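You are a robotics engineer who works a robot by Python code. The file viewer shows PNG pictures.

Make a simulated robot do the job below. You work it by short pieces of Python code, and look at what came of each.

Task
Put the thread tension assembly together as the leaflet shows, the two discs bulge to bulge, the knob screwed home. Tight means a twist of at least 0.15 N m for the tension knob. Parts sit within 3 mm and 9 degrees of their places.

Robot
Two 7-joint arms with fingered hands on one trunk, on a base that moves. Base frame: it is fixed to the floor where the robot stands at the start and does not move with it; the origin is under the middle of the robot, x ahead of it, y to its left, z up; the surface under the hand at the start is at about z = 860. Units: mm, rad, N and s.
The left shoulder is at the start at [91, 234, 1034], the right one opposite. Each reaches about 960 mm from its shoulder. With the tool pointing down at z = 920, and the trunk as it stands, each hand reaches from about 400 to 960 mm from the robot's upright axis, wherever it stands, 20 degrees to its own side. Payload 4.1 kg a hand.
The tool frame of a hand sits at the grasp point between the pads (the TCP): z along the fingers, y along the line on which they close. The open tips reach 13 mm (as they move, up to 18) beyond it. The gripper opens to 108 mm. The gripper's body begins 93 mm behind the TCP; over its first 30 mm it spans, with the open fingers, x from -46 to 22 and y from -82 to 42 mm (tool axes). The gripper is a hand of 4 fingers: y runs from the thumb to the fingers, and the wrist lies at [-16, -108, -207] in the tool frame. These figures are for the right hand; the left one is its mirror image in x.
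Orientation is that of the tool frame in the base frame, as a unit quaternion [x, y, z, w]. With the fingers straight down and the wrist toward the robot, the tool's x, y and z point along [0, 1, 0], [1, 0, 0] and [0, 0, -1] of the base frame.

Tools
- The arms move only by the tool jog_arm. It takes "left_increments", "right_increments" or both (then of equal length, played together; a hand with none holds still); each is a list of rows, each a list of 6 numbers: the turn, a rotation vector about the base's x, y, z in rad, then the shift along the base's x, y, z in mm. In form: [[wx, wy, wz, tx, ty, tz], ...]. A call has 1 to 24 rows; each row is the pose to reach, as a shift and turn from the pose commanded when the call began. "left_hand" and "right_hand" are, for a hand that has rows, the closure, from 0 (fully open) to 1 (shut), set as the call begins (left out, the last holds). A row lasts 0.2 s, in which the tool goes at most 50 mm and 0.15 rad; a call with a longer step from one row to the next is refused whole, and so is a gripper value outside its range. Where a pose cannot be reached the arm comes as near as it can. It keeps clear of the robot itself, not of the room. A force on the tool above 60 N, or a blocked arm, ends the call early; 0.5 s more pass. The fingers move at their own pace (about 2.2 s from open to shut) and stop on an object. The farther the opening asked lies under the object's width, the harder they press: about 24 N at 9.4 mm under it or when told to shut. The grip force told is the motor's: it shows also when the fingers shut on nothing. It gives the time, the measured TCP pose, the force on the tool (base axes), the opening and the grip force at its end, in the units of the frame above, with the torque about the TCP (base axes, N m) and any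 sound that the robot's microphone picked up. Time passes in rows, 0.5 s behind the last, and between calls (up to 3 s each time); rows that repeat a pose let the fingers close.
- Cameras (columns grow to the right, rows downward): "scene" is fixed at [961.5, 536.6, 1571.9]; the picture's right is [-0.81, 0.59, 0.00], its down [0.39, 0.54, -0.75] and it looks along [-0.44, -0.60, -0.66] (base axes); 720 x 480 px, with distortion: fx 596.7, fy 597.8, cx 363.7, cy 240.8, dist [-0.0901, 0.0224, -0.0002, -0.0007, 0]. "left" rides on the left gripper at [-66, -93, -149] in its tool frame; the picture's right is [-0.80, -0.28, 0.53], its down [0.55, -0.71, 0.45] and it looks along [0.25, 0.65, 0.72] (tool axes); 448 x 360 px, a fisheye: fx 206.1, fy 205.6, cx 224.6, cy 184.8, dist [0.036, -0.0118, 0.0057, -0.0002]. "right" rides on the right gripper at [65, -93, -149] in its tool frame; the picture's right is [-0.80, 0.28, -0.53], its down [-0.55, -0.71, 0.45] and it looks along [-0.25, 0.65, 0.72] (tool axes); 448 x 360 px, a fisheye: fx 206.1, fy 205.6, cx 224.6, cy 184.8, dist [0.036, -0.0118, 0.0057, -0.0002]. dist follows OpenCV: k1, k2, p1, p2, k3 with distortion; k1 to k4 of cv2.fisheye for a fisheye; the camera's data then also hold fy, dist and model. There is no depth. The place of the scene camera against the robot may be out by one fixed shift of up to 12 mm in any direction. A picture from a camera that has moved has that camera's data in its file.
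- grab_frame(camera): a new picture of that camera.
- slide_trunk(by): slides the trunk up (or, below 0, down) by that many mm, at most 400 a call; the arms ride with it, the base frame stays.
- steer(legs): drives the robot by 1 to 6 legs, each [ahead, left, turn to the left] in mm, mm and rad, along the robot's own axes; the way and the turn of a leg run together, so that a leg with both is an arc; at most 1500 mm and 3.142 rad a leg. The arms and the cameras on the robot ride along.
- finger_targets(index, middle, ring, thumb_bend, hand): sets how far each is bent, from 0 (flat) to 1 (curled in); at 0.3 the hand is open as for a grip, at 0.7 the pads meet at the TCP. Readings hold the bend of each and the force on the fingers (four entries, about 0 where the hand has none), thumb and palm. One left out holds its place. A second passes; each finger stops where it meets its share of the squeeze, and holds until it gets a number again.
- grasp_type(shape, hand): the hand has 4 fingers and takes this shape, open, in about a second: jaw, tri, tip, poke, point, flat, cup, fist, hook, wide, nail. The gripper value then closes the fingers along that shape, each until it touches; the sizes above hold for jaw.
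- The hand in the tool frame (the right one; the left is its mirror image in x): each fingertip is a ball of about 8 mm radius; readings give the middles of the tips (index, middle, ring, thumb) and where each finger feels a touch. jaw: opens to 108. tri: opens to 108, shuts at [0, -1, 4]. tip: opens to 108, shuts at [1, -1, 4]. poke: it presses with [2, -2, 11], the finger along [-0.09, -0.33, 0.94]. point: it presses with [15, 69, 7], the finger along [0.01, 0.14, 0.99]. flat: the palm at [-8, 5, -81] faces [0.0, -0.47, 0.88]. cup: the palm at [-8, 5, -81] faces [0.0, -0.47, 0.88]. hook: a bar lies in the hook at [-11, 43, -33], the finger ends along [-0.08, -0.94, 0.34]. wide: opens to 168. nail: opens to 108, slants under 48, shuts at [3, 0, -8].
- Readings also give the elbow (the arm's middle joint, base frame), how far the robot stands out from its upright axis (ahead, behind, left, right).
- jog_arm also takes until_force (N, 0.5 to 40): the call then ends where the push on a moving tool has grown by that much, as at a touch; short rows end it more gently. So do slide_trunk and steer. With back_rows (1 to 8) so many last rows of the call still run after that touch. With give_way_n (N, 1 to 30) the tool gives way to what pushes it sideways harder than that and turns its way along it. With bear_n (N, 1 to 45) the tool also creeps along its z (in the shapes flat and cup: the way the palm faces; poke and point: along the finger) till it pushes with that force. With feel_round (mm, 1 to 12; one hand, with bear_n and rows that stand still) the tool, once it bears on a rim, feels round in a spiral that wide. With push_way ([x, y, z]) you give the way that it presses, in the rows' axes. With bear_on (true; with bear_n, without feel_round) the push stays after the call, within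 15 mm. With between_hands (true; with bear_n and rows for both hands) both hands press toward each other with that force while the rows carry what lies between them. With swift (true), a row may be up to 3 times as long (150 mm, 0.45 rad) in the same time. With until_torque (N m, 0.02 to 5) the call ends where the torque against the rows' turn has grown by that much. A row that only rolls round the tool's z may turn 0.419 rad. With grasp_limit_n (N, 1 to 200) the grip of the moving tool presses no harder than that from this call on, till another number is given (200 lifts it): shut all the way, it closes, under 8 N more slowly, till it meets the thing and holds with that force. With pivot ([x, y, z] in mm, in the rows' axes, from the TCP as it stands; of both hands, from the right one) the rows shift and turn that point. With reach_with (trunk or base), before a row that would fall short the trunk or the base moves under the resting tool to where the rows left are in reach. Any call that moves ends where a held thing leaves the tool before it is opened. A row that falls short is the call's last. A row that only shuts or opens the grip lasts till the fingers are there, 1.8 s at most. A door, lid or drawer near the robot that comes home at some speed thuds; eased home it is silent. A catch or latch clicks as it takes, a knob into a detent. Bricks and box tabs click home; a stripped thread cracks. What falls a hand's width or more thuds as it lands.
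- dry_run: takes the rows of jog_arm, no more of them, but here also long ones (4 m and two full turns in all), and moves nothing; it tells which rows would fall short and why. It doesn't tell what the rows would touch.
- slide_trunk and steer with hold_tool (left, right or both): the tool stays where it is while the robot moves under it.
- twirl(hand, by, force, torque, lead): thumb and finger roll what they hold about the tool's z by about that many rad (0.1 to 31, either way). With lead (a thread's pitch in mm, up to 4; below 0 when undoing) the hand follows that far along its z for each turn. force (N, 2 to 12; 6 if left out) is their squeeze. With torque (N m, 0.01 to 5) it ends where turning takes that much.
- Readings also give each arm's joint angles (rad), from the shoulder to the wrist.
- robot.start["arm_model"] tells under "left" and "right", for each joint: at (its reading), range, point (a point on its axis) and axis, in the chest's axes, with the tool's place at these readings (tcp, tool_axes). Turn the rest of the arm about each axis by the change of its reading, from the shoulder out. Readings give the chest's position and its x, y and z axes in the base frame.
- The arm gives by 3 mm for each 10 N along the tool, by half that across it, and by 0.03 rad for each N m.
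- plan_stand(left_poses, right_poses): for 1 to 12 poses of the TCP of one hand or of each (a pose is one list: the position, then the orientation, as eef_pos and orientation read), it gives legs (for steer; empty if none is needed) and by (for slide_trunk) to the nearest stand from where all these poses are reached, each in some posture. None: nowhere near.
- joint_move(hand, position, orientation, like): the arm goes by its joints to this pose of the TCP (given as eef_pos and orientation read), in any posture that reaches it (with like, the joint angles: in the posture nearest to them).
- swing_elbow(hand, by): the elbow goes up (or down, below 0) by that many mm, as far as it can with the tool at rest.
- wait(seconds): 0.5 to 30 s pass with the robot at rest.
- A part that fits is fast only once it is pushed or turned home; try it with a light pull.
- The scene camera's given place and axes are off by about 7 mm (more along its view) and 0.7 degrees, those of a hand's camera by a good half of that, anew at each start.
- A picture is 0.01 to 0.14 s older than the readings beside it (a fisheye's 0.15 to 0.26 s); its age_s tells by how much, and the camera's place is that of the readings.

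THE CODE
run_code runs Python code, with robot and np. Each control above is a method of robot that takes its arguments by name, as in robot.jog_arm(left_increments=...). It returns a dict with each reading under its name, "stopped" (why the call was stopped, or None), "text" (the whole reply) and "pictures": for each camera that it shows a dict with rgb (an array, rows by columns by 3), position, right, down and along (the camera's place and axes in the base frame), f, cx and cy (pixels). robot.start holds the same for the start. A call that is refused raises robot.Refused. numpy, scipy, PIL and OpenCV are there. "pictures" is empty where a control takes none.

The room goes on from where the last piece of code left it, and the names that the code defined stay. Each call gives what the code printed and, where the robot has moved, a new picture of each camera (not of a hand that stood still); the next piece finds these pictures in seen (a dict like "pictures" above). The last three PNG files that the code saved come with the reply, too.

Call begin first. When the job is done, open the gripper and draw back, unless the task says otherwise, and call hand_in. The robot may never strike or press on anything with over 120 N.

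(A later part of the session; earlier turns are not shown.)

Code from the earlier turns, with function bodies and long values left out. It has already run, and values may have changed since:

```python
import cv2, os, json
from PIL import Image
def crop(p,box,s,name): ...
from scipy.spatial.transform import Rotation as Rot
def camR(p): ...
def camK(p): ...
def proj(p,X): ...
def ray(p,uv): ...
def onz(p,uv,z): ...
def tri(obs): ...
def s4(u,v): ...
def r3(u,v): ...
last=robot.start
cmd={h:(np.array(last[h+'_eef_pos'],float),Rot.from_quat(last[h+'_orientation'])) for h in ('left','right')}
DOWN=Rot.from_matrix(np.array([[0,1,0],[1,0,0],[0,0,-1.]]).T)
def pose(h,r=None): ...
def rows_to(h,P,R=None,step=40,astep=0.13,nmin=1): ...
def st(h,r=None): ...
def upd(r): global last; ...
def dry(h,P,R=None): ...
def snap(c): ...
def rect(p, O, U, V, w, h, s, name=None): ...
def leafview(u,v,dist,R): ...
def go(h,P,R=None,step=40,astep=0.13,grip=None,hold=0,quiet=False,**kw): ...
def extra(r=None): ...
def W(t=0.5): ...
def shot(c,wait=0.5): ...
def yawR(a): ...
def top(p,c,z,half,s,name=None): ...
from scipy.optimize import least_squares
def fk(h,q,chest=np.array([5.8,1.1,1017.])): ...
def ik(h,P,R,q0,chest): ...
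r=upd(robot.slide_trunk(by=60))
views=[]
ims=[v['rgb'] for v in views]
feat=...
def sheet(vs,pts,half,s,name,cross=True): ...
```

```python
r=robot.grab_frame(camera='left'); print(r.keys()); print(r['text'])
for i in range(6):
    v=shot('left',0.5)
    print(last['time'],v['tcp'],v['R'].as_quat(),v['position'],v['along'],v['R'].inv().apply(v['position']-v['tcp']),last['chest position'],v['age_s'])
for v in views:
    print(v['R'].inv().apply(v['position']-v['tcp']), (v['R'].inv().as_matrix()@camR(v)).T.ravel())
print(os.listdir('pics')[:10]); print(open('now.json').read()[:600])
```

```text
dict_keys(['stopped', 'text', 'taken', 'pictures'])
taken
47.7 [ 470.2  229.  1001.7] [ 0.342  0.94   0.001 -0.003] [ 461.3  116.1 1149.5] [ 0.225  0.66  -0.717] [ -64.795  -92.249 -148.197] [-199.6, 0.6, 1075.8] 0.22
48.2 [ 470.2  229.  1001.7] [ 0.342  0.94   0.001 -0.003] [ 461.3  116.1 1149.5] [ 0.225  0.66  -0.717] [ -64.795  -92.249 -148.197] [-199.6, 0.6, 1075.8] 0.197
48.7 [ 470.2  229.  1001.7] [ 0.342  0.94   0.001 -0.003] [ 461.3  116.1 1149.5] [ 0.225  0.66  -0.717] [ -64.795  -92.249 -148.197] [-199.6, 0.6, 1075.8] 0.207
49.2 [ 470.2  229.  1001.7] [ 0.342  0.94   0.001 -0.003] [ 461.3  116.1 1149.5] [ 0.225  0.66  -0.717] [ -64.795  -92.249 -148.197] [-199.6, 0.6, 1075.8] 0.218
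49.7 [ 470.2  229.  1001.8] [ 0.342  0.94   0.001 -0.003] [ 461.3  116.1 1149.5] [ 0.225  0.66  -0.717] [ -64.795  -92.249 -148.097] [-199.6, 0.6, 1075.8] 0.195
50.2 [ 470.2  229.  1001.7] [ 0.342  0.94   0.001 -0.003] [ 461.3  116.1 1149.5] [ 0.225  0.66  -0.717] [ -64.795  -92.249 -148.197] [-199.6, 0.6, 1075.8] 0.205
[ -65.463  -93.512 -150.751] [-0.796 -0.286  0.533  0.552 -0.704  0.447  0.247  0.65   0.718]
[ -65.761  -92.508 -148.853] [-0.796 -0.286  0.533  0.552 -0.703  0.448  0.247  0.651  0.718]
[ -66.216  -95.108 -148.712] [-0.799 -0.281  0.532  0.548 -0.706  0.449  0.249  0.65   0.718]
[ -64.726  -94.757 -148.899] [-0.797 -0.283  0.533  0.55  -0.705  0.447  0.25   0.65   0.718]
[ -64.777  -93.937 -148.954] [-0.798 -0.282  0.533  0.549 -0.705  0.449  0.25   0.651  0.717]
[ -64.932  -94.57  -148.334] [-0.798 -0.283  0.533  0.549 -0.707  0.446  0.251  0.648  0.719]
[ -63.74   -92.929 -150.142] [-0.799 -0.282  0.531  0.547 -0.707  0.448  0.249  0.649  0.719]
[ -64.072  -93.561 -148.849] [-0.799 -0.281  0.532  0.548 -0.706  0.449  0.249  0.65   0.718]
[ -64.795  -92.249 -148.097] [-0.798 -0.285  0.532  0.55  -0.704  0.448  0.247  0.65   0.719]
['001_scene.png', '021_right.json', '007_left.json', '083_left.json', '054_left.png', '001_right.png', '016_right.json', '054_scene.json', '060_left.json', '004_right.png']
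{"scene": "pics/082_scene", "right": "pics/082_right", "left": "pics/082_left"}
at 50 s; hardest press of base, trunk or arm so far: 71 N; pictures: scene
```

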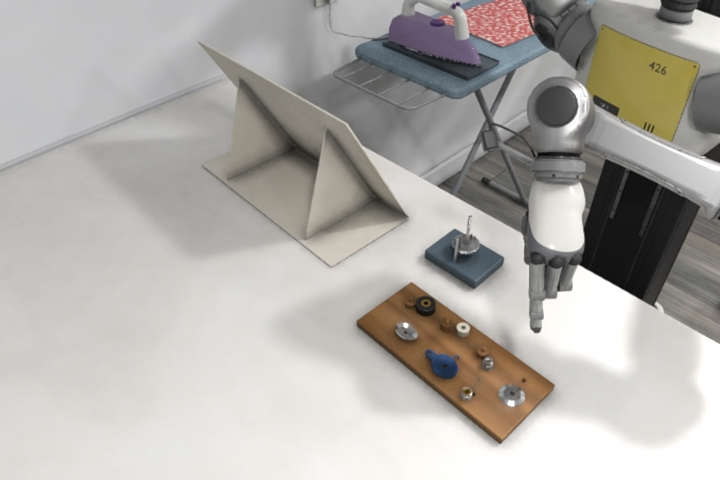

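```python
from scipy import ndimage as ndi
def findhole(v,X,r=3.0,search=12,s=6):
    half=search+8
    im=top(v,X,X[2],(half,half),s).astype(float); g=im.max(2)
    yy,xx=np.mgrid[-int(6*s):int(6*s)+1,-int(6*s):int(6*s)+1]/s; rr=np.hypot(xx,yy)
    k=-(rr<r-0.4).astype(float)/(rr<r-0.4).sum()+((rr>r+.4)&(rr<r+2.2))/((rr>r+.4)&(rr<r+2.2)).sum()
    c=cv2.filter2D(np.log(g+25),-1,k); n=g.shape[0]
    Y,Xx=(np.mgrid[:n,:n]+.5)/s-half
    c[np.hypot(Y,Xx)>search]=-9
    i,j=np.unravel_index(c.argmax(),c.shape)
    di=.5*(c[i-1,j]-c[i+1,j])/(c[i-1,j]-2*c[i,j]+c[i+1,j]);dj=.5*(c[i,j-1]-c[i,j+1])/(c[i,j-1]-2*c[i,j]+c[i,j+1])
    P=np.array([X[0]+half-(i+di+.5)/s,X[1]+half-(j+dj+.5)/s,X[2]])
    return P,c[i,j]
ok=dict(knob=[0,1,2,3,4,5,6,8],white=range(9),blue=[0,1,4,5,6,7,8],eye=[0,1,3,4,5,6,7,8],discA=[0,2,6,7,8],discB=range(9),check=[5,7])
obs=[]
for k,vs in ok.items():
    for i in vs:
        P,c=findhole(views[i],feat[k],r=2.5 if k=='eye' else 3.0,search=15)
        obs.append((k,i,proj(views[i],P)[0])); print(k,i,P-feat[k],round(c,2))
# nominal mount
tc0=np.mean([v['R'].inv().apply(v['position']-v['tcp']) for v in views],0)
Rc0=Rot.from_matrix([v['R'].inv().as_matrix()@camR(v) for v in views]).mean()
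def fused(v,tc0=tc0,Rc0=Rc0):
    # tool pose from both noisy readings
    Rc=Rot.from_matrix(camR(v))*Rc0.inv(); R=Rot.concatenate([Rc,v['R']]).mean()
    return 0.5*(v['tcp']+v['position']-R.apply(tc0)),R
def mkcam(v,P,R,tc,Rc):
    q=dict(v); M=(R*Rc).as_matrix(); q['position']=P+R.apply(tc); q['right'],q['down'],q['along']=M.T; q['P']=P;q['Rt']=R; return q
names=list(ok)
fz=[fused(v) for v in views]
def unpack(x):
    tc=tc0+x[:3]; Rc=Rot.from_rotvec(x[3:6])*Rc0
    pts={k:np.array(feat[k])+x[6+3*i:9+3*i] for i,k in enumerate(names)}; o=6+3*len(names)
    cams=[mkcam(v,fz[i][0]+x[o+6*i:o+6*i+3],Rot.from_rotvec(x[o+6*i+3:o+6*i+6])*fz[i][1],tc,Rc) for i,v in enumerate(views)]
    return tc,Rc,pts,cams,x[o:].reshape(-1,6)
def res(x):
    tc,Rc,pts,cams,d=unpack(x)
    return np.r_[np.concatenate([(proj(cams[i],pts[k])[0]-uv)/0.25 for k,i,uv in obs]),(d[:,:3]/0.5).ravel(),(d[:,3:]/0.0018).ravel(),x[:3]/4,x[3:6]/0.007]
s=least_squares(res,np.zeros(6+3*len(names)+6*len(views)),loss='soft_l1',x_scale='jac')
tc,Rc,pts,cams,d=unpack(s.x); cov=np.linalg.inv(s.jac.T@s.jac)
print(tc0,s.x[:6],np.sqrt(np.diag(cov))[:9]); print(pts); print(d); print(np.std(s.fun[:2*len(obs)])*.25)
```

```text
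knob 0 [-0.026  1.299  0.   ] 1.02
knob 1 [ 2.998 -3.488  0.   ] 1.04
knob 2 [-2.329 -8.483  0.   ] 1.12
knob 3 [-6.088 -3.407  0.   ] 0.94
knob 4 [-6.533 -3.855  0.   ] 0.9
knob 5 [ 1.382 -0.133  0.   ] 1.09
knob 6 [5.755 5.16  0.   ] 1.07
knob 8 [2.637 5.722 0.   ] 1.17
white 0 [3.128 0.141 0.   ] 0.91
white 1 [ 6.061 -4.044  0.   ] 0.93
white 2 [ 0.4   -9.338  0.   ] 1.04
white 3 [-3.549 -4.282  0.   ] 0.96
white 4 [-4.091 -4.793  0.   ] 1.28
white 5 [ 4.137 -2.116  0.   ] 1.45
white 6 [8.582 3.147 0.   ] 1.37
white 7 [8.451 7.889 0.   ] 1.35
white 8 [5.326 5.015 0.   ] 1.11
blue 0 [ 0.03 -0.61  0.  ] 0.8
blue 1 [ 2.837 -5.051  0.   ] 0.66
blue 4 [-7.496 -5.638  0.   ] 1.11
blue 5 [ 0.183 -3.535  0.   ] 0.93
blue 6 [4.726 1.564 0.   ] 0.87
blue 7 [4.159 6.304 0.   ] 1.21
blue 8 [2.514 4.065 0.   ] 0.96
eye 0 [-10.312   5.192   0.   ] 0.51
eye 1 [-8.119  1.373  0.   ] 0.48
eye 3 [-4.846 -4.755  0.   ] 0.47
eye 4 [-6.994 -4.464  0.   ] 0.78
eye 5 [ 0.239 -2.267  0.   ] 0.74
eye 6 [5.045 2.849 0.   ] 0.97
eye 7 [4.146 7.776 0.   ] 0.98
eye 8 [3.95 6.72 0.  ] 0.63
discA 0 [ 2.447 -3.546  0.   ] 0.81
discA 2 [ -1.016 -14.239   0.   ] 0.99
discA 6 [ 7.518 -2.677  0.   ] 1.25
discA 7 [7.139 1.661 0.   ] 0.78
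discA 8 [4.783 1.947 0.   ] 0.97
discB 0 [2.021 0.483 0.   ] 0.65
discB 1 [ 4.275 -3.051  0.   ] 0.9
discB 2 [-2.259 -8.398  0.   ] 0.72
discB 3 [-5.996 -4.079  0.   ] 0.46
discB 4 [-6.946 -4.09   0.   ] 0.6
discB 5 [ 0.554 -1.147  0.   ] 0.75
discB 6 [4.96  3.925 0.   ] 0.63
discB 7 [4.341 9.056 0.   ] 0.92
discB 8 [2.976 6.215 0.   ] 1.03
check 5 [ 0.649 -7.158  0.   ] 1.42
check 7 [4.878 2.672 0.   ] 1.29
[ -64.943  -93.681 -149.066] [ 2.016 -6.894  0.337  0.009  0.004 -0.008] [0.921 0.93  4.014 0.003 0.003 0.004 0.453 0.515 4.145]
{'knob': array([525.749,  92.087, 882.865]), 'white': array([509.98 , 160.712, 879.121]), 'blue': array([576.919, 195.232, 875.914]), 'eye': array([583.984, 168.192, 877.729]), 'discA': array([532.067, 284.341, 874.615]), 'discB': array([583.908, 114.568, 875.035]), 'check': array([584.002, 248.063, 879.87 ])}
[[-0.437 -0.132  0.107 -0.     0.    -0.001]
 [-1.101 -0.236 -0.179 -0.     0.001 -0.001]
 [ 0.067  0.861  0.14   0.001 -0.     0.   ]
 [ 0.599  0.212  0.003  0.    -0.     0.001]
 [-0.009 -0.332 -0.06  -0.    -0.    -0.   ]
 [-0.122 -0.176 -0.063 -0.     0.     0.   ]
 [ 0.016 -0.223  0.001 -0.     0.     0.002]
 [ 0.121  0.379  0.299  0.    -0.     0.001]
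 [ 0.434  0.058 -0.23   0.    -0.    -0.001]]
1.0364450274379406
at 50 s; hardest press of base, trunk or arm so far: 71 N; pictures: none, as the robot has not moved
```

```python
obs=[o for o in obs if not (o[0]=='eye' and o[1] in (0,1))]
s=least_squares(res,s.x,loss='soft_l1',x_scale='jac')
tc,Rc,pts,cams,d=unpack(s.x); cov=np.linalg.inv(s.jac.T@s.jac)
print(s.x[:6],np.sqrt(np.diag(cov))[:9]); print(pts); print(np.std(s.fun[:2*len(obs)])*.25)
def zoom(p,X,half,s=None,size=440,marks=()):
    # virtual pinhole view toward X, upright, half = mm at the distance of X
    X=np.array(X,float); a=X-p['position']; a/=np.linalg.norm(a)
    rt=np.cross(a,[0,0,1.]); rt/=np.linalg.norm(rt); dn=np.cross(a,rt); s=size/(2*half)
    im=rect(p,X-rt*half-dn*half,rt,dn,(size+.01)/s,(size+.01)/s,s).copy()
    for m in marks:
        d=np.array(m)-p['position']; q=p['position']+d*((X-p['position'])@a)/(d@a)-X
        u,v=(q@rt+half)*s-.5,(q@dn+half)*s-.5
        cv2.circle(im,(int(round(u*16)),int(round(v*16))),20,(0,255,0),-1,cv2.LINE_AA,4)
    def back(u,v): return proj(p,X+rt*((u+.5)/s-half)+dn*((v+.5)/s-half))[0]
    return im,back
def grid(ims,n,name):
    ims=list(ims)
    while len(ims)%n: ims.append(ims[0]*0)
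    Image.fromarray(np.vstack([np.hstack(ims[i:i+n]) for i in range(0,len(ims),n)])).save(name)
zs=[zoom(cams[i],[425,58,905],55) for i in (1,2,3,4)]+[zoom(seen['scene'],[425,58,905],55)]
grid([z[0] for z in zs],3,'a.png')
```

```text
[ 1.925 -6.377  0.39   0.011  0.004 -0.007] [0.9   0.92  4.021 0.003 0.003 0.004 0.452 0.511 4.154]
{'knob': array([525.792,  92.053, 882.545]), 'white': array([510.02 , 160.7  , 878.829]), 'blue': array([577.069, 195.25 , 875.33 ]), 'eye': array([582.886, 168.599, 881.689]), 'discA': array([532.162, 284.451, 874.21 ]), 'discB': array([583.981, 114.534, 874.649]), 'check': array([584.147, 248.124, 879.436])}
0.08149488839482176
at 50 s; hardest press of base, trunk or arm so far: 71 N; pictures: a.png
```

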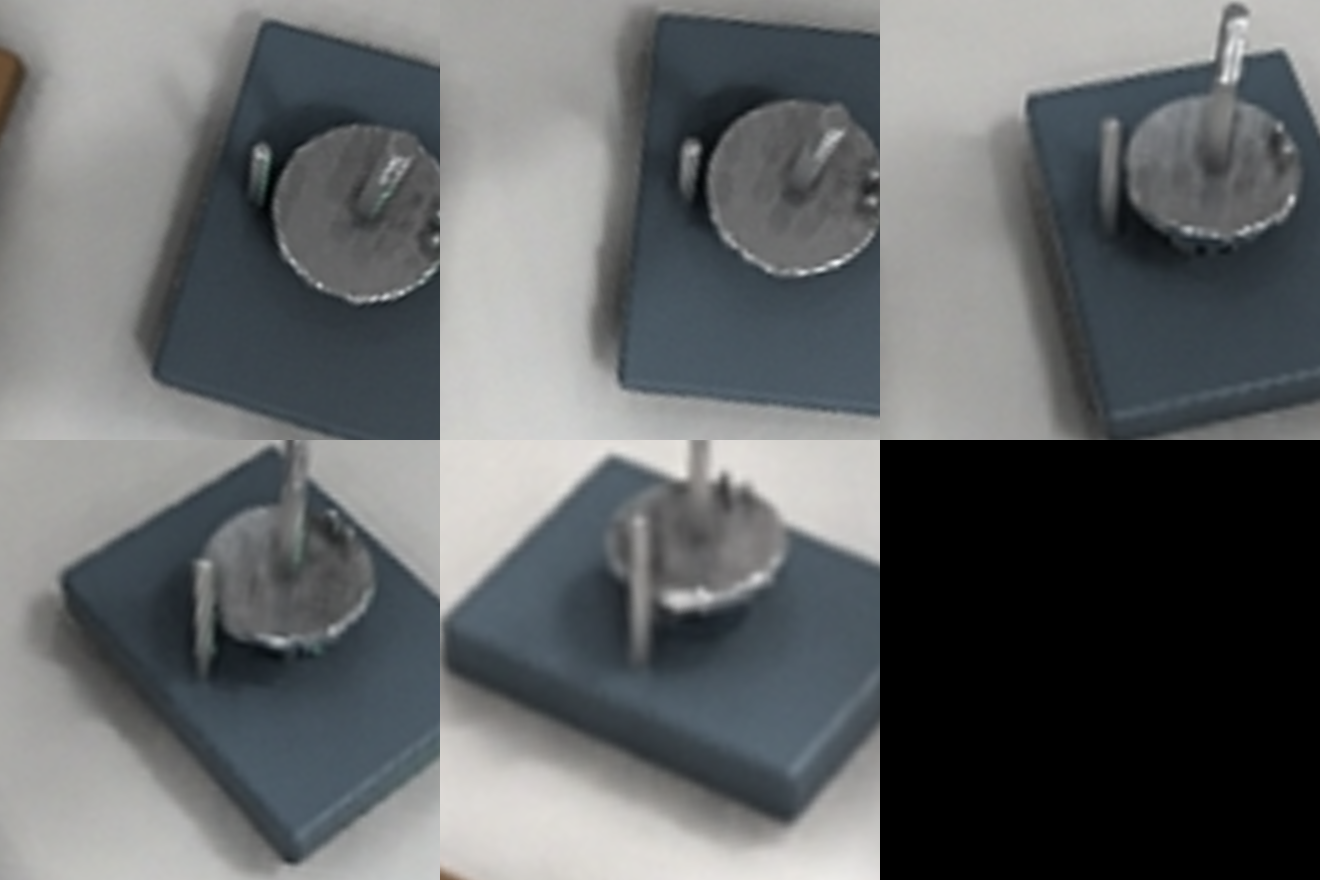

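```python
print('tip',tri([(cams[1],zs[0][1](403,143)),(cams[2],zs[1][1](832-440,116)),(cams[3],zs[2][1](1236-880,12))]))
print('pin',tri([(cams[1],zs[0][1](261,150)),(cams[2],zs[1][1](691-440,146)),(cams[3],zs[2][1](1110-880,124)),(cams[4],zs[3][1](203,565-440))]))
print('corner',tri([(cams[1],zs[0][1](265,20)),(cams[2],zs[1][1](660-440,15)),(cams[3],zs[2][1](1028-880,97)),(cams[4],zs[3][1](62,578-440))]))
def tilt(yaw,pitch): return Rot.from_euler('z',yaw,degrees=True)*Rot.from_euler('y',-pitch,degrees=True)*DOWN
go('left',[560,230,1010],DOWN,grip=0.9,hold=3)
print(last['left_fingertips'])
for P,R in [([640,270,960],tilt(0,35)),([650,180,950],tilt(0,35)),([640,130,950],tilt(-45,30))]:
    go('left',P,R,hold=1)
    if last['stopped']: break
    views.append(shot('left',0.7)); print(last['left_elbow'],last['left_joint angles'], pose('left')[0]-cmd['left'][0])
grid([v['rgb'] for v in views[9:]],3,'a.png')
```

```text
tip (array([393.835,  38.305, 956.38 ]), [array([-0.334,  0.209]), array([ 0.563, -0.064]), array([-0.372,  0.   ])])
pin (array([421.468,  42.937, 924.399]), [array([-0.052,  0.347]), array([-0.033, -0.063]), array([-0.038, -0.109]), array([-0.138,  0.039])])
corner (array([442.557,  -8.259, 872.45 ]), [array([-0.199,  0.506]), array([ 0.03 , -0.112]), array([0.018, 0.215]), array([-0.413, -0.318])])
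left t 52.7 p [ 559.7  230.5 1010.1] rv [ 0.1 -0.1  0. ] F [-0.5, -0.6, -0.1] T [0.01, -0.02, 0.02] open 11.5 gf 0.1 ff [0.0, 0.0, 0.0, 0.0, 0.1, 0.0] stop None
[[-2.0, 12.4, -6.7], [9.2, -4.0, -50.7], [26.9, -7.9, -59.3], [-1.3, -15.7, -9.2]]
left t 54.6 p [638.4 270.2 960.8] rv [  0.1 -35.   -0.2] F [0.2, 0.2, -0.4] T [0.03, 0.0, 0.01] open 10.3 gf 0.0 ff [0.0, 0.1, 0.1, 0.0, 0.0, 0.0] stop None
[163.6, 500.9, 1041.6] [1.114, 1.042, -1.134, 1.667, 0.223, -0.845, 1.396] [-1.6  0.2  0.5]
left t 56.7 p [648.  180.5 949.4] rv [  0.2 -35.1  -0.2] F [-0.1, -0.3, 0.6] T [0.0, 0.0, 0.0] open 10.3 gf 0.0 ff [0.0, 0.0, 0.0, 0.0, 0.1, 0.0] stop None
[204.5, 439.0, 1014.9] [1.152, 0.853, -1.138, 1.621, 0.169, -0.984, 1.403] [-2.1  0.5 -0.7]
left t 60.3 p [640.1 129.3 950.9] rv [-11.4 -28.5 -43.9] F [-0.4, 0.7, -0.5] T [0.03, -0.01, -0.02] open 10.3 gf 0.1 ff [0.0, 0.0, 0.0, 0.0, 0.0, 0.1] stop None
[211.6, 423.9, 1174.7] [1.674, 0.953, -1.93, 1.45, 1.061, 0.126, 0.82] [ 0.1 -0.6  0.9]
at 61 s; hardest press of base, trunk or arm so far: 71 N; pictures: scene, left, a.png
```

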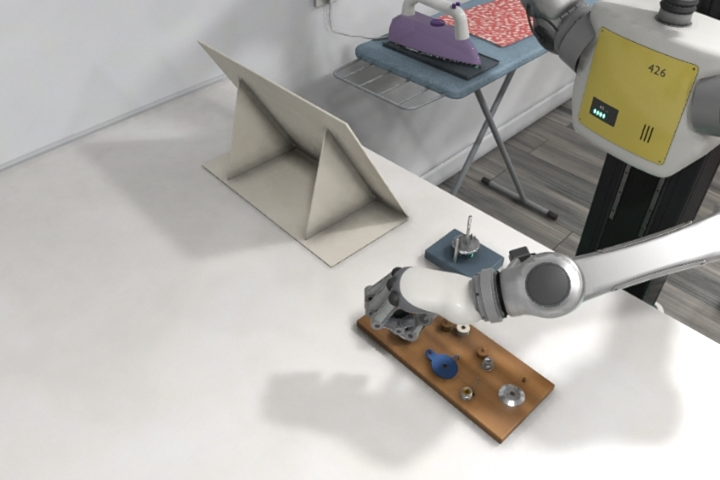

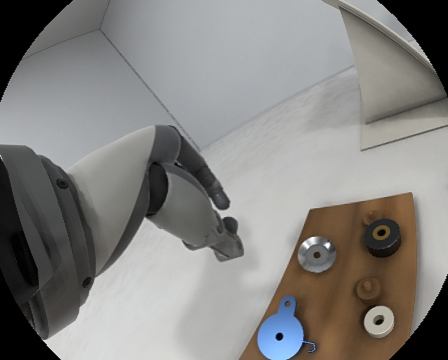

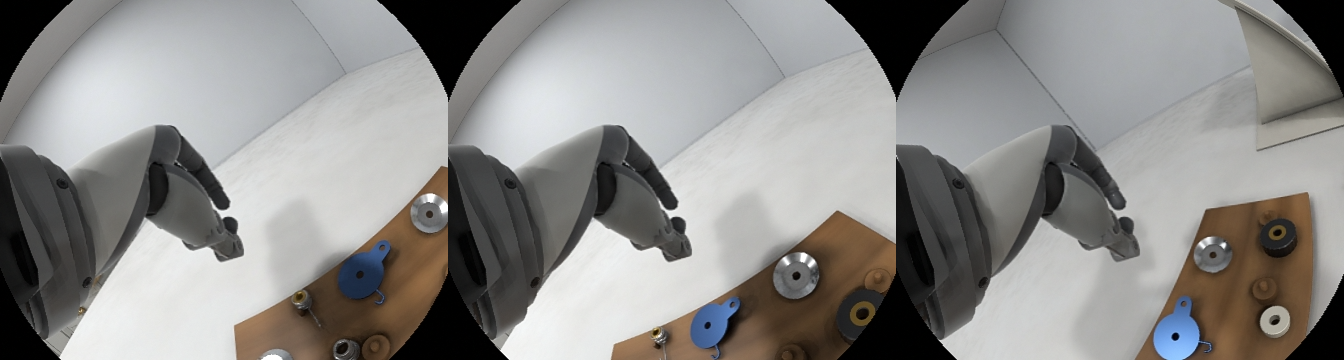

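```python
for P,R in [([590,230,960],tilt(-20,25)),([560,340,945],tilt(0,35)),([540,240,950],tilt(-45,25)),([470,130,1010],tilt(-45,20)),([410,130,1010],tilt(-20,20)),([390,110,1010],tilt(0,0)),([400,60,1010],tilt(-45,0))]:
    go('left',P,R,hold=1)
    if last['stopped']: break
    views.append(shot('left',0.7)); print(last['left_elbow'],last['left_joint angles'], pose('left')[0]-cmd['left'][0])
grid([v['rgb'] for v in views[12:]],3,'a.png')
```

```text
left t 63.2 p [589.4 228.7 960.1] rv [ -4.6 -24.8 -19.9] F [-0.3, 0.0, -0.5] T [-0.01, -0.01, -0.02] open 10.3 gf 0.2 ff [0.0, 0.0, 0.1, 0.0, 0.1, 0.1] stop None
[145.9, 517.2, 1108.4] [1.307, 1.19, -1.351, 1.794, 0.667, -0.572, 1.114] [-0.6 -1.4  0.1]
left t 65.1 p [561.8 341.  947.7] rv [  0.1 -35.3  -0.3] F [-0.1, 1.0, -0.1] T [0.0, -0.01, 0.01] open 10.3 gf 0.0 ff [0.1, 0.0, 0.1, 0.0, 0.0, 0.1] stop None
[81.3, 564.7, 1060.5] [0.955, 1.299, -1.115, 1.899, 0.124, -0.785, 1.532] [1.4 1.4 2.8]
left t 68.0 p [542.1 239.9 949.3] rv [ -9.8 -23.9 -44.2] F [0.3, -0.1, -0.5] T [-0.03, -0.01, -0.01] open 10.3 gf 0.0 ff [0.1, 0.0, 0.0, 0.0, 0.0, 0.1] stop None
[126.1, 509.5, 1219.2] [1.782, 1.272, -2.128, 1.754, 0.873, 0.176, 0.925] [ 2.1 -0.2 -0.7]
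left t 70.2 p [ 473.   130.9 1008.9] rv [ -8.1 -19.  -44.7] F [0.3, 0.0, 0.2] T [-0.04, 0.02, -0.02] open 10.3 gf 0.0 ff [0.0, 0.0, 0.0, 0.0, 0.1, 0.0] stop None
[120.0, 493.7, 1261.4] [1.948, 1.26, -2.03, 2.049, 0.899, -0.18, 1.061] [ 2.7  0.6 -0.9]
left t 72.3 p [ 411.3  131.4 1009.4] rv [ -3.5 -19.6 -19.8] F [-0.1, 0.8, 1.3] T [0.01, 0.0, 0.02] open 10.3 gf 0.0 ff [0.0, 0.1, 0.0, 0.0, 0.0, 0.0] stop None
[115.3, 511.4, 1236.4] [1.81, 1.309, -1.785, 2.374, 0.592, -0.878, 1.62] [ 1.   1.4 -0.6]
left t 74.3 p [ 390.9  109.9 1011.3] rv [ 0.2  0.2 -0.1] F [-0.3, 0.1, -0.2] T [0.0, 0.04, 0.01] open 10.3 gf 0.0 ff [0.0, 0.0, 0.1, 0.0, 0.0, 0.1] stop None
[151.4, 436.8, 1295.1] [2.026, 1.098, -1.766, 2.272, 1.239, -1.171, 1.695] [ 1.  -0.4  1.2]
left t 77.5 p [ 399.2   60.  1009.4] rv [ -0.1  -0.2 -45.1] F [1.0, 0.3, 0.3] T [0.03, -0.01, 0.01] open 10.3 gf 0.0 ff [0.0, 0.0, 0.0, 0.1, 0.0, 0.0] stop None
[160.2, 441.7, 1276.1] [1.955, 1.101, -1.698, 2.133, 1.492, -0.737, 0.775] [-0.8 -0.2 -0.6]
at 78 s; hardest press of base, trunk or arm so far: 71 N; pictures: scene, left, a.png
```

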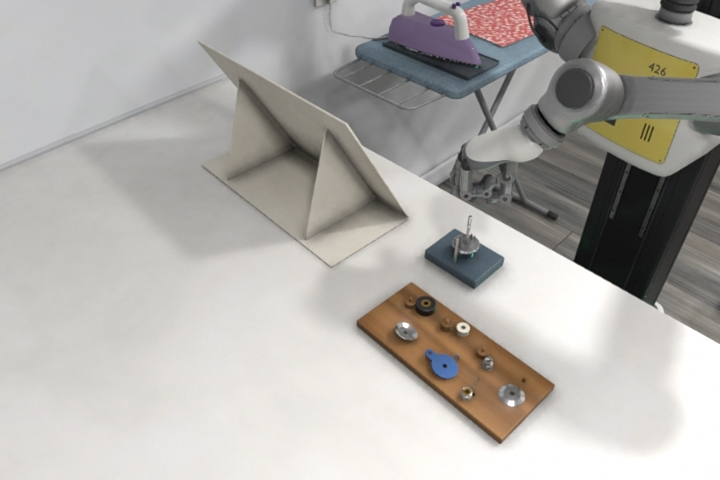

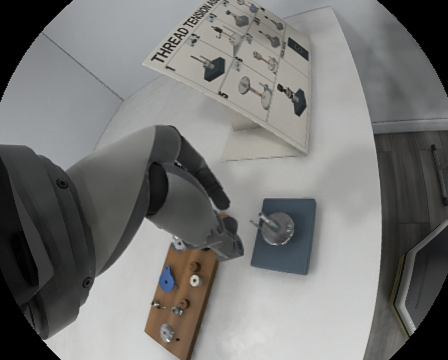

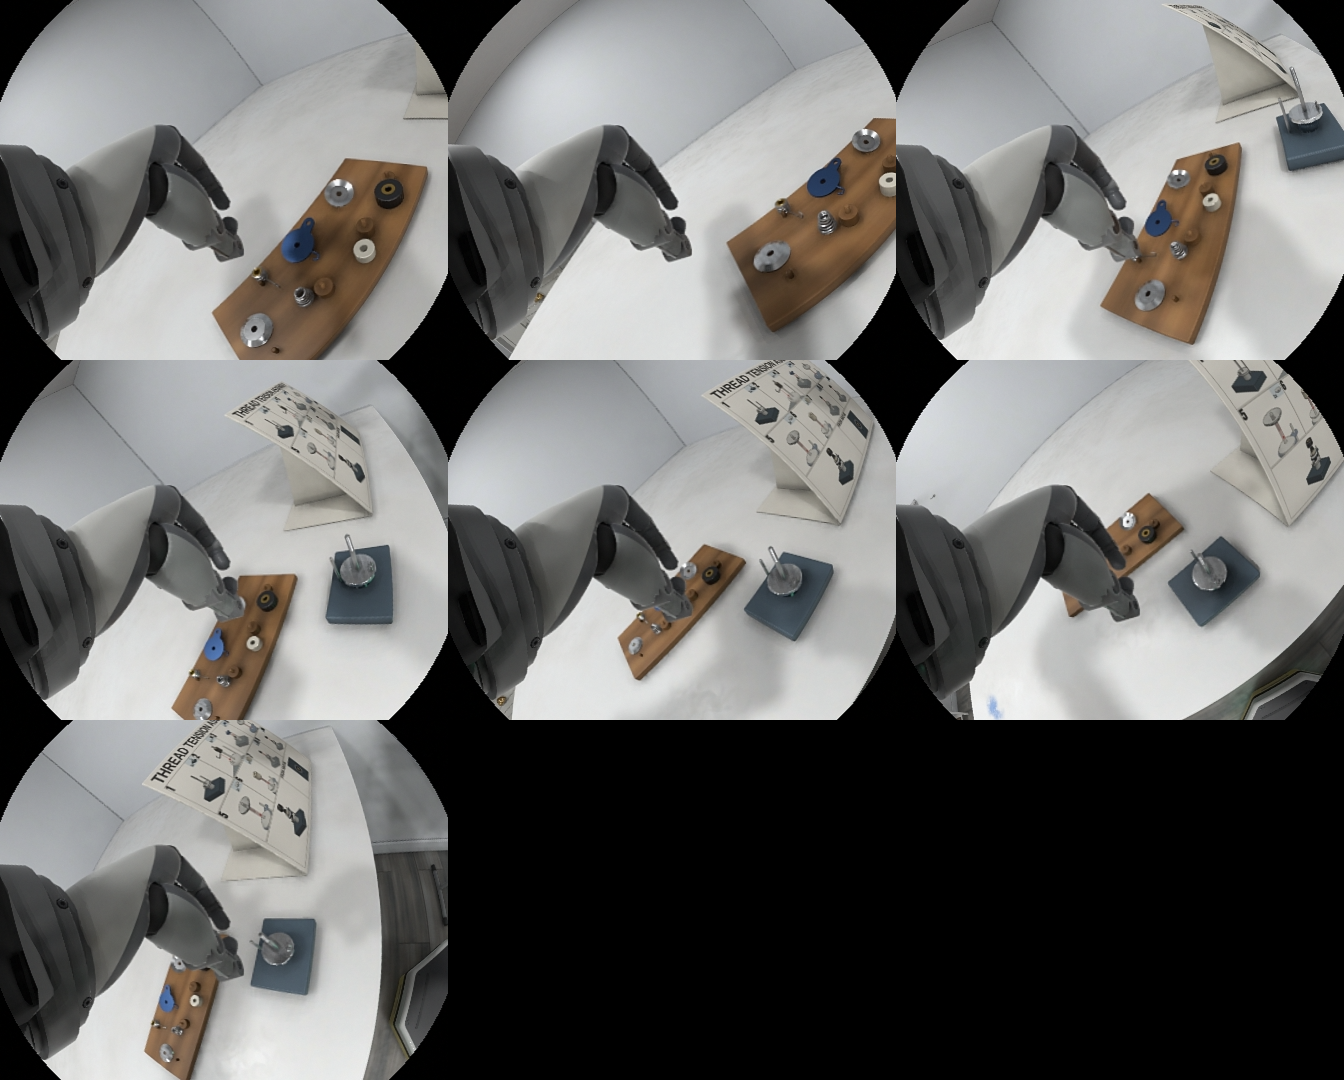

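```python
fz=[fused(v) for v in views]
feat={k:pts[k].copy() for k in names}|{'spring':[528,229,886]}
obs0=list(obs)
cams=[mkcam(v,*fz[i],tc,Rc) if i>=9 else cams[i] for i,v in enumerate(views)]
ok2=dict(knob=[11,12,14,15,16],white=[11,12,14,15],blue=[9,10,11,12,13,14,15],eye=[9,10,11,12],discA=[12,13,14],discB=[9,10,11,12,13,14],check=[9,10])
for k,vs in ok2.items():
    for i in vs:
        P,c=findhole(cams[i],feat[k],r=2.5 if k=='eye' else 3.0,search=6)
        obs.append((k,i,proj(cams[i],P)[0])); print(k,i,P-feat[k],round(c,2))
x0=np.zeros(6+3*len(names)+6*len(views)); x0[:6]=s.x[:6]
s=least_squares(res,x0,loss='soft_l1',x_scale='jac')
tc,Rc,pts,cams,d=unpack(s.x); cov=np.linalg.inv(s.jac.T@s.jac)
print(s.x[:6],np.sqrt(np.diag(cov))[:9]); print(pts); print(np.std(s.fun[:2*len(obs)])*.25); print(d)
ims=[]
for X,vs in [(pts['check']+[-8,0,-4],(7,9,12,13)),(pts['blue'],(9,12,13,14)),(pts['discB'],(9,11,13,14)),(np.array([526,220,878]),(9,12,13,14))]:
    ims+=[zoom(cams[i],X,30,size=330)[0] for i in vs]
grid(ims,4,'a.png')
```

```text
knob 11 [ 2.222 -3.715  0.   ] 1.18
knob 12 [ 3.008 -2.802  0.   ] 1.11
knob 14 [ 2.555 -3.061  0.   ] 0.63
knob 15 [ 2.132 -2.574  0.   ] 0.78
knob 16 [ 2.942 -0.27   0.   ] 0.67
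white 11 [ 1.562 -2.722  0.   ] 1.09
white 12 [ 2.815 -2.328  0.   ] 0.54
white 14 [ 2.475 -3.528  0.   ] 0.6
white 15 [ 2.781 -2.254  0.   ] 0.86
blue 9 [2.551 0.086 0.   ] 0.57
blue 10 [ 3.549 -0.132  0.   ] 1.2
blue 11 [ 2.972 -2.54   0.   ] 1.66
blue 12 [ 3.453 -1.613  0.   ] 0.77
blue 13 [ 5.197 -0.663  0.   ] 0.65
blue 14 [ 2.329 -2.197  0.   ] 0.57
blue 15 [ 2.341 -1.993  0.   ] 0.69
eye 9 [ 2.972 -0.14   0.   ] 0.46
eye 10 [ 3.768 -0.576  0.   ] 0.66
eye 11 [ 3.314 -2.915  0.   ] 0.48
eye 12 [-2.406 -4.759  0.   ] 0.2
discA 12 [ 2.91 -0.83  0.  ] 1.36
discA 13 [ 4.29  -0.076  0.   ] 1.03
discA 14 [ 1.409 -1.948  0.   ] 1.01
discB 9 [ 3.378 -0.89   0.   ] 0.51
discB 10 [ 3.445 -0.978  0.   ] 1.12
discB 11 [ 3.61  -3.856  0.   ] 0.53
discB 12 [ 3.527 -2.412  0.   ] 0.5
discB 13 [ 4.629 -1.358  0.   ] 0.58
discB 14 [ 2.896 -2.744  0.   ] 0.48
check 9 [2.786 0.132 0.   ] 0.58
check 10 [3.916 1.27  0.   ] 0.94
[ 2.631 -6.692 -4.553  0.01   0.001 -0.008] [0.577 0.668 0.847 0.002 0.002 0.002 0.365 0.43  0.838]
{'knob': array([525.517,  92.113, 888.135]), 'white': array([509.657, 160.645, 884.659]), 'blue': array([576.731, 195.161, 880.656]), 'eye': array([582.636, 168.484, 886.887]), 'discA': array([531.858, 284.286, 879.255]), 'discB': array([583.597, 114.531, 880.298]), 'check': array([583.443, 247.773, 885.386])}
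0.40911810452971925
[[-0.388 -0.248  0.115 -0.     0.    -0.001]
 [-0.947 -0.193 -0.189 -0.     0.001 -0.001]
 [ 0.189  0.811  0.289  0.001 -0.001  0.   ]
 [ 0.735 -0.115  0.216 -0.    -0.001  0.   ]
 [-0.126 -0.638  0.091 -0.001  0.    -0.   ]
 [-0.354 -0.458  0.031 -0.     0.     0.001]
 [-0.056 -0.499  0.095 -0.     0.     0.001]
 [ 0.025  0.288  0.363 -0.     0.     0.   ]
 [ 0.349  0.28  -0.139  0.    -0.    -0.   ]
 [ 0.663 -0.377  0.39   0.001 -0.    -0.   ]
 [ 0.201  0.737  0.007 -0.001 -0.     0.   ]
 [-0.007  0.25  -1.025  0.     0.001  0.001]
 [-0.027  0.424 -0.689  0.    -0.001  0.   ]
 [-0.217 -0.18  -0.115 -0.001  0.     0.   ]
 [ 0.093 -0.037  0.065  0.001 -0.    -0.002]
 [-0.09   0.573 -0.148  0.001  0.     0.   ]
 [-0.041 -0.159 -0.028 -0.     0.    -0.   ]
 [ 0.     0.     0.     0.     0.     0.   ]
 [ 0.     0.     0.     0.     0.     0.   ]]
at 78 s; hardest press of base, trunk or arm so far: 71 N; pictures: a.png
```

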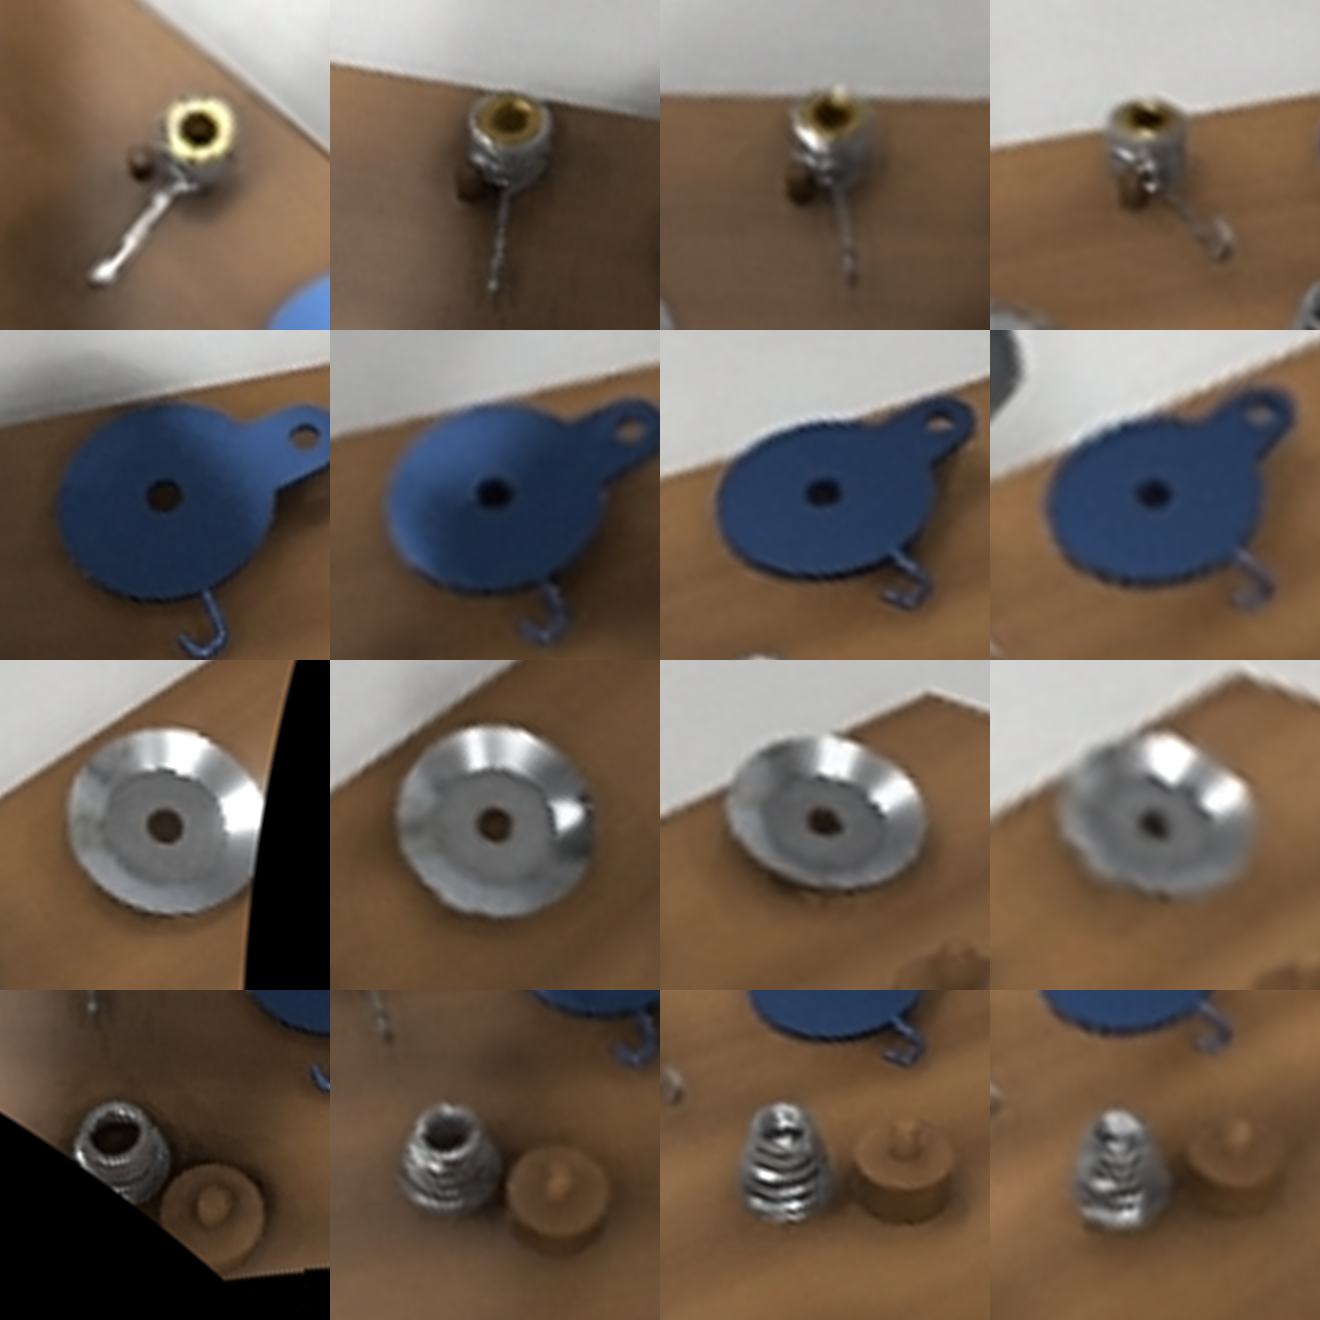

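```python
obs=[o for o in obs if not (o[0]=='eye' and o[1] in (12,))]
s=least_squares(res,s.x,loss='soft_l1',x_scale='jac'); tc,Rc,pts,cams,d=unpack(s.x)
print(s.x[:6],pts,np.std(s.fun[:2*len(obs)])*.25)
MOUNT={'left':(tc0,Rc0,tc,Rc)}
def calcam(v):
    if v['cam']=='scene': return v
    a,b,c,e=MOUNT[v['cam']]; return mkcam(v,*fused(v,a,b),c,e)
def circ(c,r,tx=0,ty=0,a0=0,a1=360,n=48):
    a=np.radians(np.linspace(a0,a1,n,endpoint=False)); n_=np.array([tx,ty,1.]); n_/=np.linalg.norm(n_)
    ax=np.cross([0,0,1.],n_); R=Rot.from_rotvec(ax/max(np.linalg.norm(ax),1e-12)*np.arccos(n_[2]))
    f=lambda a: np.array(c)+R.apply(np.stack([r*np.cos(a),r*np.sin(a),0*a],1))
    return f(a),f(a+0.01)
def line(A,B,n=20):
    t=np.linspace(0.06,.94,n)[:,None]; A=np.array(A,float);B=np.array(B,float)
    return A+(B-A)*t,A+(B-A)*(t+0.002)
def cat(*l): return np.vstack([a[0] for a in l]),np.vstack([a[1] for a in l])
def edges(v,P,Q,rng,chan=None,pol=0,thr=4):
    u=proj(v,P); t=proj(v,Q)-u; t/=np.linalg.norm(t,axis=1)[:,None]+1e-12; nrm=np.stack([-t[:,1],t[:,0]],1)
    o=np.arange(-rng-1,rng+1.01,0.25); q=(u[:,None]+nrm[:,None]*o[None,:,None]).astype(np.float32)
    im=v['rgb'].astype(np.float32)
    if chan is not None: im=chan(im).astype(np.float32)
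    g=0
    for k in (-.7,0,.7):
        qq=(q+k*t[:,None]).astype(np.float32); g=g+cv2.remap(im,qq[...,0],qq[...,1],cv2.INTER_CUBIC)/3
    g=ndi.gaussian_filter1d(g,2.0,axis=1,order=1)*4
    m=np.linalg.norm(g,axis=2) if g.ndim==3 else (np.abs(g) if pol==0 else g*pol)
    m=m[:,4:-4]; oo=o[4:-4]; i=m.argmax(1); ii=np.clip(i,1,len(oo)-2); r_=np.arange(len(i))
    a,b,c=m[r_,ii-1],m[r_,ii],m[r_,ii+1]; off=oo[ii]+0.25*.5*(a-c)/np.minimum(a-2*b+c,-1e-6)
    H,Wd=v['rgb'].shape[:2]
    good=(i==ii)&(b>thr)&(u[:,0]>3)&(u[:,0]<Wd-4)&(u[:,1]>3)&(u[:,1]<H-4)
    if v['model']=='fisheye': good&=np.hypot(u[:,0]-224,u[:,1]-180)<232
    return u+nrm*off[:,None],nrm,good
def efit(model,x0,vs,chan=None,pol=0,rngs=(3,2,1.5,1.2),thr=4,prior=None,verbose=True):
    x=np.array(x0,float); x0=x.copy()
    for rg in rngs:
        E=[edges(v,*model(x,v),rg,chan,pol,thr) for v in vs]
        def f(x):
            r=np.concatenate([(((proj(v,model(x,v)[0])-e)*n).sum(1))[g] for v,(e,n,g) in zip(vs,E)])
            return r if prior is None else np.r_[r,(x-x0)/np.array(prior)*0.3]
        s=least_squares(f,x,loss='cauchy',f_scale=0.4,x_scale='jac'); x=s.x
    if verbose: print('fit',x,'n',len(s.fun),'mad',np.median(np.abs(s.fun)).round(2))
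    return x
blue=lambda im:(im[...,2]-im[...,0])/(im.sum(2)+60)*400
xb=efit(lambda x,v:circ(x[:3],x[3],x[4],x[5],-45,255),[*pts['blue'],19,-.05,.22],[cams[i] for i in (4,5,6,7,8,9,10,12,13,14)],chan=blue)
xB=efit(lambda x,v:circ(x[:3],x[3],x[4],x[5]),[*(pts['discB']+[0,0,3]),17.5,-.1,.1],[cams[i] for i in (0,1,2,3,4,5,6,8,10,11,12,13,14)],chan=blue)
xA=efit(lambda x,v:circ(x[:3],x[3],x[4],x[5]),[*(pts['discA']+[0,0,-4]),17.5,0,0],[cams[i] for i in (0,2,6,7,8,12,13,14)],chan=blue)
lum=lambda im:im.mean(2)
xw=efit(lambda x,v:circ(x[:3],x[3]),[*pts['white'],10],[cams[i] for i in (0,1,3,4,5,6,7,8,11,12)],chan=lum)
def rectm(x,v):
    c,s_=np.cos(x[3]),np.sin(x[3]); C=[x[:3]+[c*a*x[4]-s_*b*x[5],s_*a*x[4]+c*b*x[5],0] for a,b in[(1,1),(-1,1),(-1,-1),(1,-1)]]
    L=[]
    for i in range(4):
        A,B=C[i],C[(i+1)%4]; out=(A+B)/2-x[:3]
        if (v['position']-(A+B)/2)@out<0: L.append(line(A,B))
    return cat(*L)
xbase=efit(rectm,[393.5,38.3,878,np.radians(9.5),40,55],[cams[i] for i in (1,2,3,4,14,15,16,17,18)],chan=lum,rngs=(6,4,2,1.5))
c0=onz(cams[1],(303,145),874);c1=onz(cams[1],(354,192),874); print(c0,c1)
xboard=efit(rectm,[552,190,874,np.radians(7),58,130],[cams[i] for i in (0,3,4,5,8,12,13,14)],chan=lum,rngs=(8,4,2,1.5))
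xfl=efit(lambda x,v:circ(x[:3],x[3]),[393.5,38.3,904,22],[cams[i] for i in (1,2,3,4,15,16,17,18)],chan=lambda im:(im[...,2]-im[...,0])/(im.sum(2)+30)*600,rngs=(4,3,2,1.5))
```

```text
[ 2.63  -6.607 -4.576  0.01   0.001 -0.008] {'knob': array([525.527,  92.104, 888.093]), 'white': array([509.662, 160.644, 884.636]), 'blue': array([576.728, 195.168, 880.672]), 'eye': array([582.585, 168.509, 887.112]), 'discA': array([531.86 , 284.273, 879.249]), 'discB': array([583.603, 114.537, 880.279]), 'check': array([583.417, 247.744, 885.5  ])} 0.12233422337051822
fit [577.119 194.792 879.589  20.511  -0.112   0.136] n 479 mad 0.28
fit [582.48  114.759 883.281  18.509  -0.413   0.107] n 603 mad 0.16
fit [531.861 284.343 875.961  18.226   0.      0.   ] n 371 mad 0.18
fit [509.663 160.554 884.97    9.969] n 479 mad 0.09
Traceback (most recent call last):
  File "code20", line 57, in <module>
    xbase=efit(rectm,[393.5,38.3,878,np.radians(9.5),40,55],[cams[i] for i in (1,2,3,4,14,15,16,17,18)],chan=lum,rngs=(6,4,2,1.5))
  File "code20", line 41, in efit
    s=least_squares(f,x,loss='cauchy',f_scale=0.4,x_scale='jac'); x=s.x
  File "code20", line 39, in f
    r=np.concatenate([(((proj(v,model(x,v)[0])-e)*n).sum(1))[g] for v,(e,n,g) in zip(vs,E)])
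                         ~~~~~~~~~~~~~~~~~~~~~^~
ValueError: operands could not be broadcast together with shapes (60,2) (40,2)
at 78 s; hardest press of base, trunk or arm so far: 71 N; pictures: none, as the robot has not moved
```

```python
def mkrect(x0,far=True):
    def corners(x):
        c,s_=np.cos(x[3]),np.sin(x[3]); return [np.array(x[:3])+[c*a*x[4]-s_*b*x[5],s_*a*x[4]+c*b*x[5],0] for a,b in[(1,1),(-1,1),(-1,-1),(1,-1)]]
    C0=corners(x0)
    def m(x,v):
        C=corners(x);L=[]
        for i in range(4):
            mid=(C0[i]+C0[(i+1)%4])/2; out=mid-np.array(x0[:3])
            if (v['position']-mid)@out<0: L.append(line(C[i],C[(i+1)%4]))
        return cat(*L)
    return m
x0=[393.5,38.3,878,np.radians(9.5),40,55]
xbase=efit(mkrect(x0),x0,[cams[i] for i in (1,2,3,4,14,15,16,17,18)],chan=lum,rngs=(6,4,2,1.5))
c0=onz(cams[1],(303,145),874);c1=onz(cams[1],(354,192),874); print(c0,c1)
x0=[552,190,874,np.radians(7),58,130]
xboard=efit(mkrect(x0),x0,[cams[i] for i in (0,3,4,5,8,12,13,14)],chan=lum,rngs=(8,4,2,1.5))
xfl=efit(lambda x,v:circ(x[:3],x[3]),[393.5,38.3,904,22],[cams[i] for i in (1,2,3,4,15,16,17,18)],chan=lambda im:(im[...,2]-im[...,0])/(im.sum(2)+30)*600,rngs=(4,3,2,1.5))
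zs=[zoom(cams[i],[393.5,38.3,928],45,marks=[[393.5,38.3,962],xfl[:3],[421.2,42.9,930]]) for i in (1,2,3,14,15,16,17,18,4)]
grid([z[0] for z in zs],3,'a.png')
```

```text
fit [393.544  39.17  879.534   0.16   41.95   54.941] n 400 mad 0.19
[621.607  48.4   874.   ] [502.153  33.639 874.   ]
fit [552.99  190.28  873.528   0.128  54.632 128.169] n 239 mad 0.13
fit [393.743  39.061 904.478  23.745] n 359 mad 0.27
at 78 s; hardest press of base, trunk or arm so far: 71 N; pictures: a.png
```

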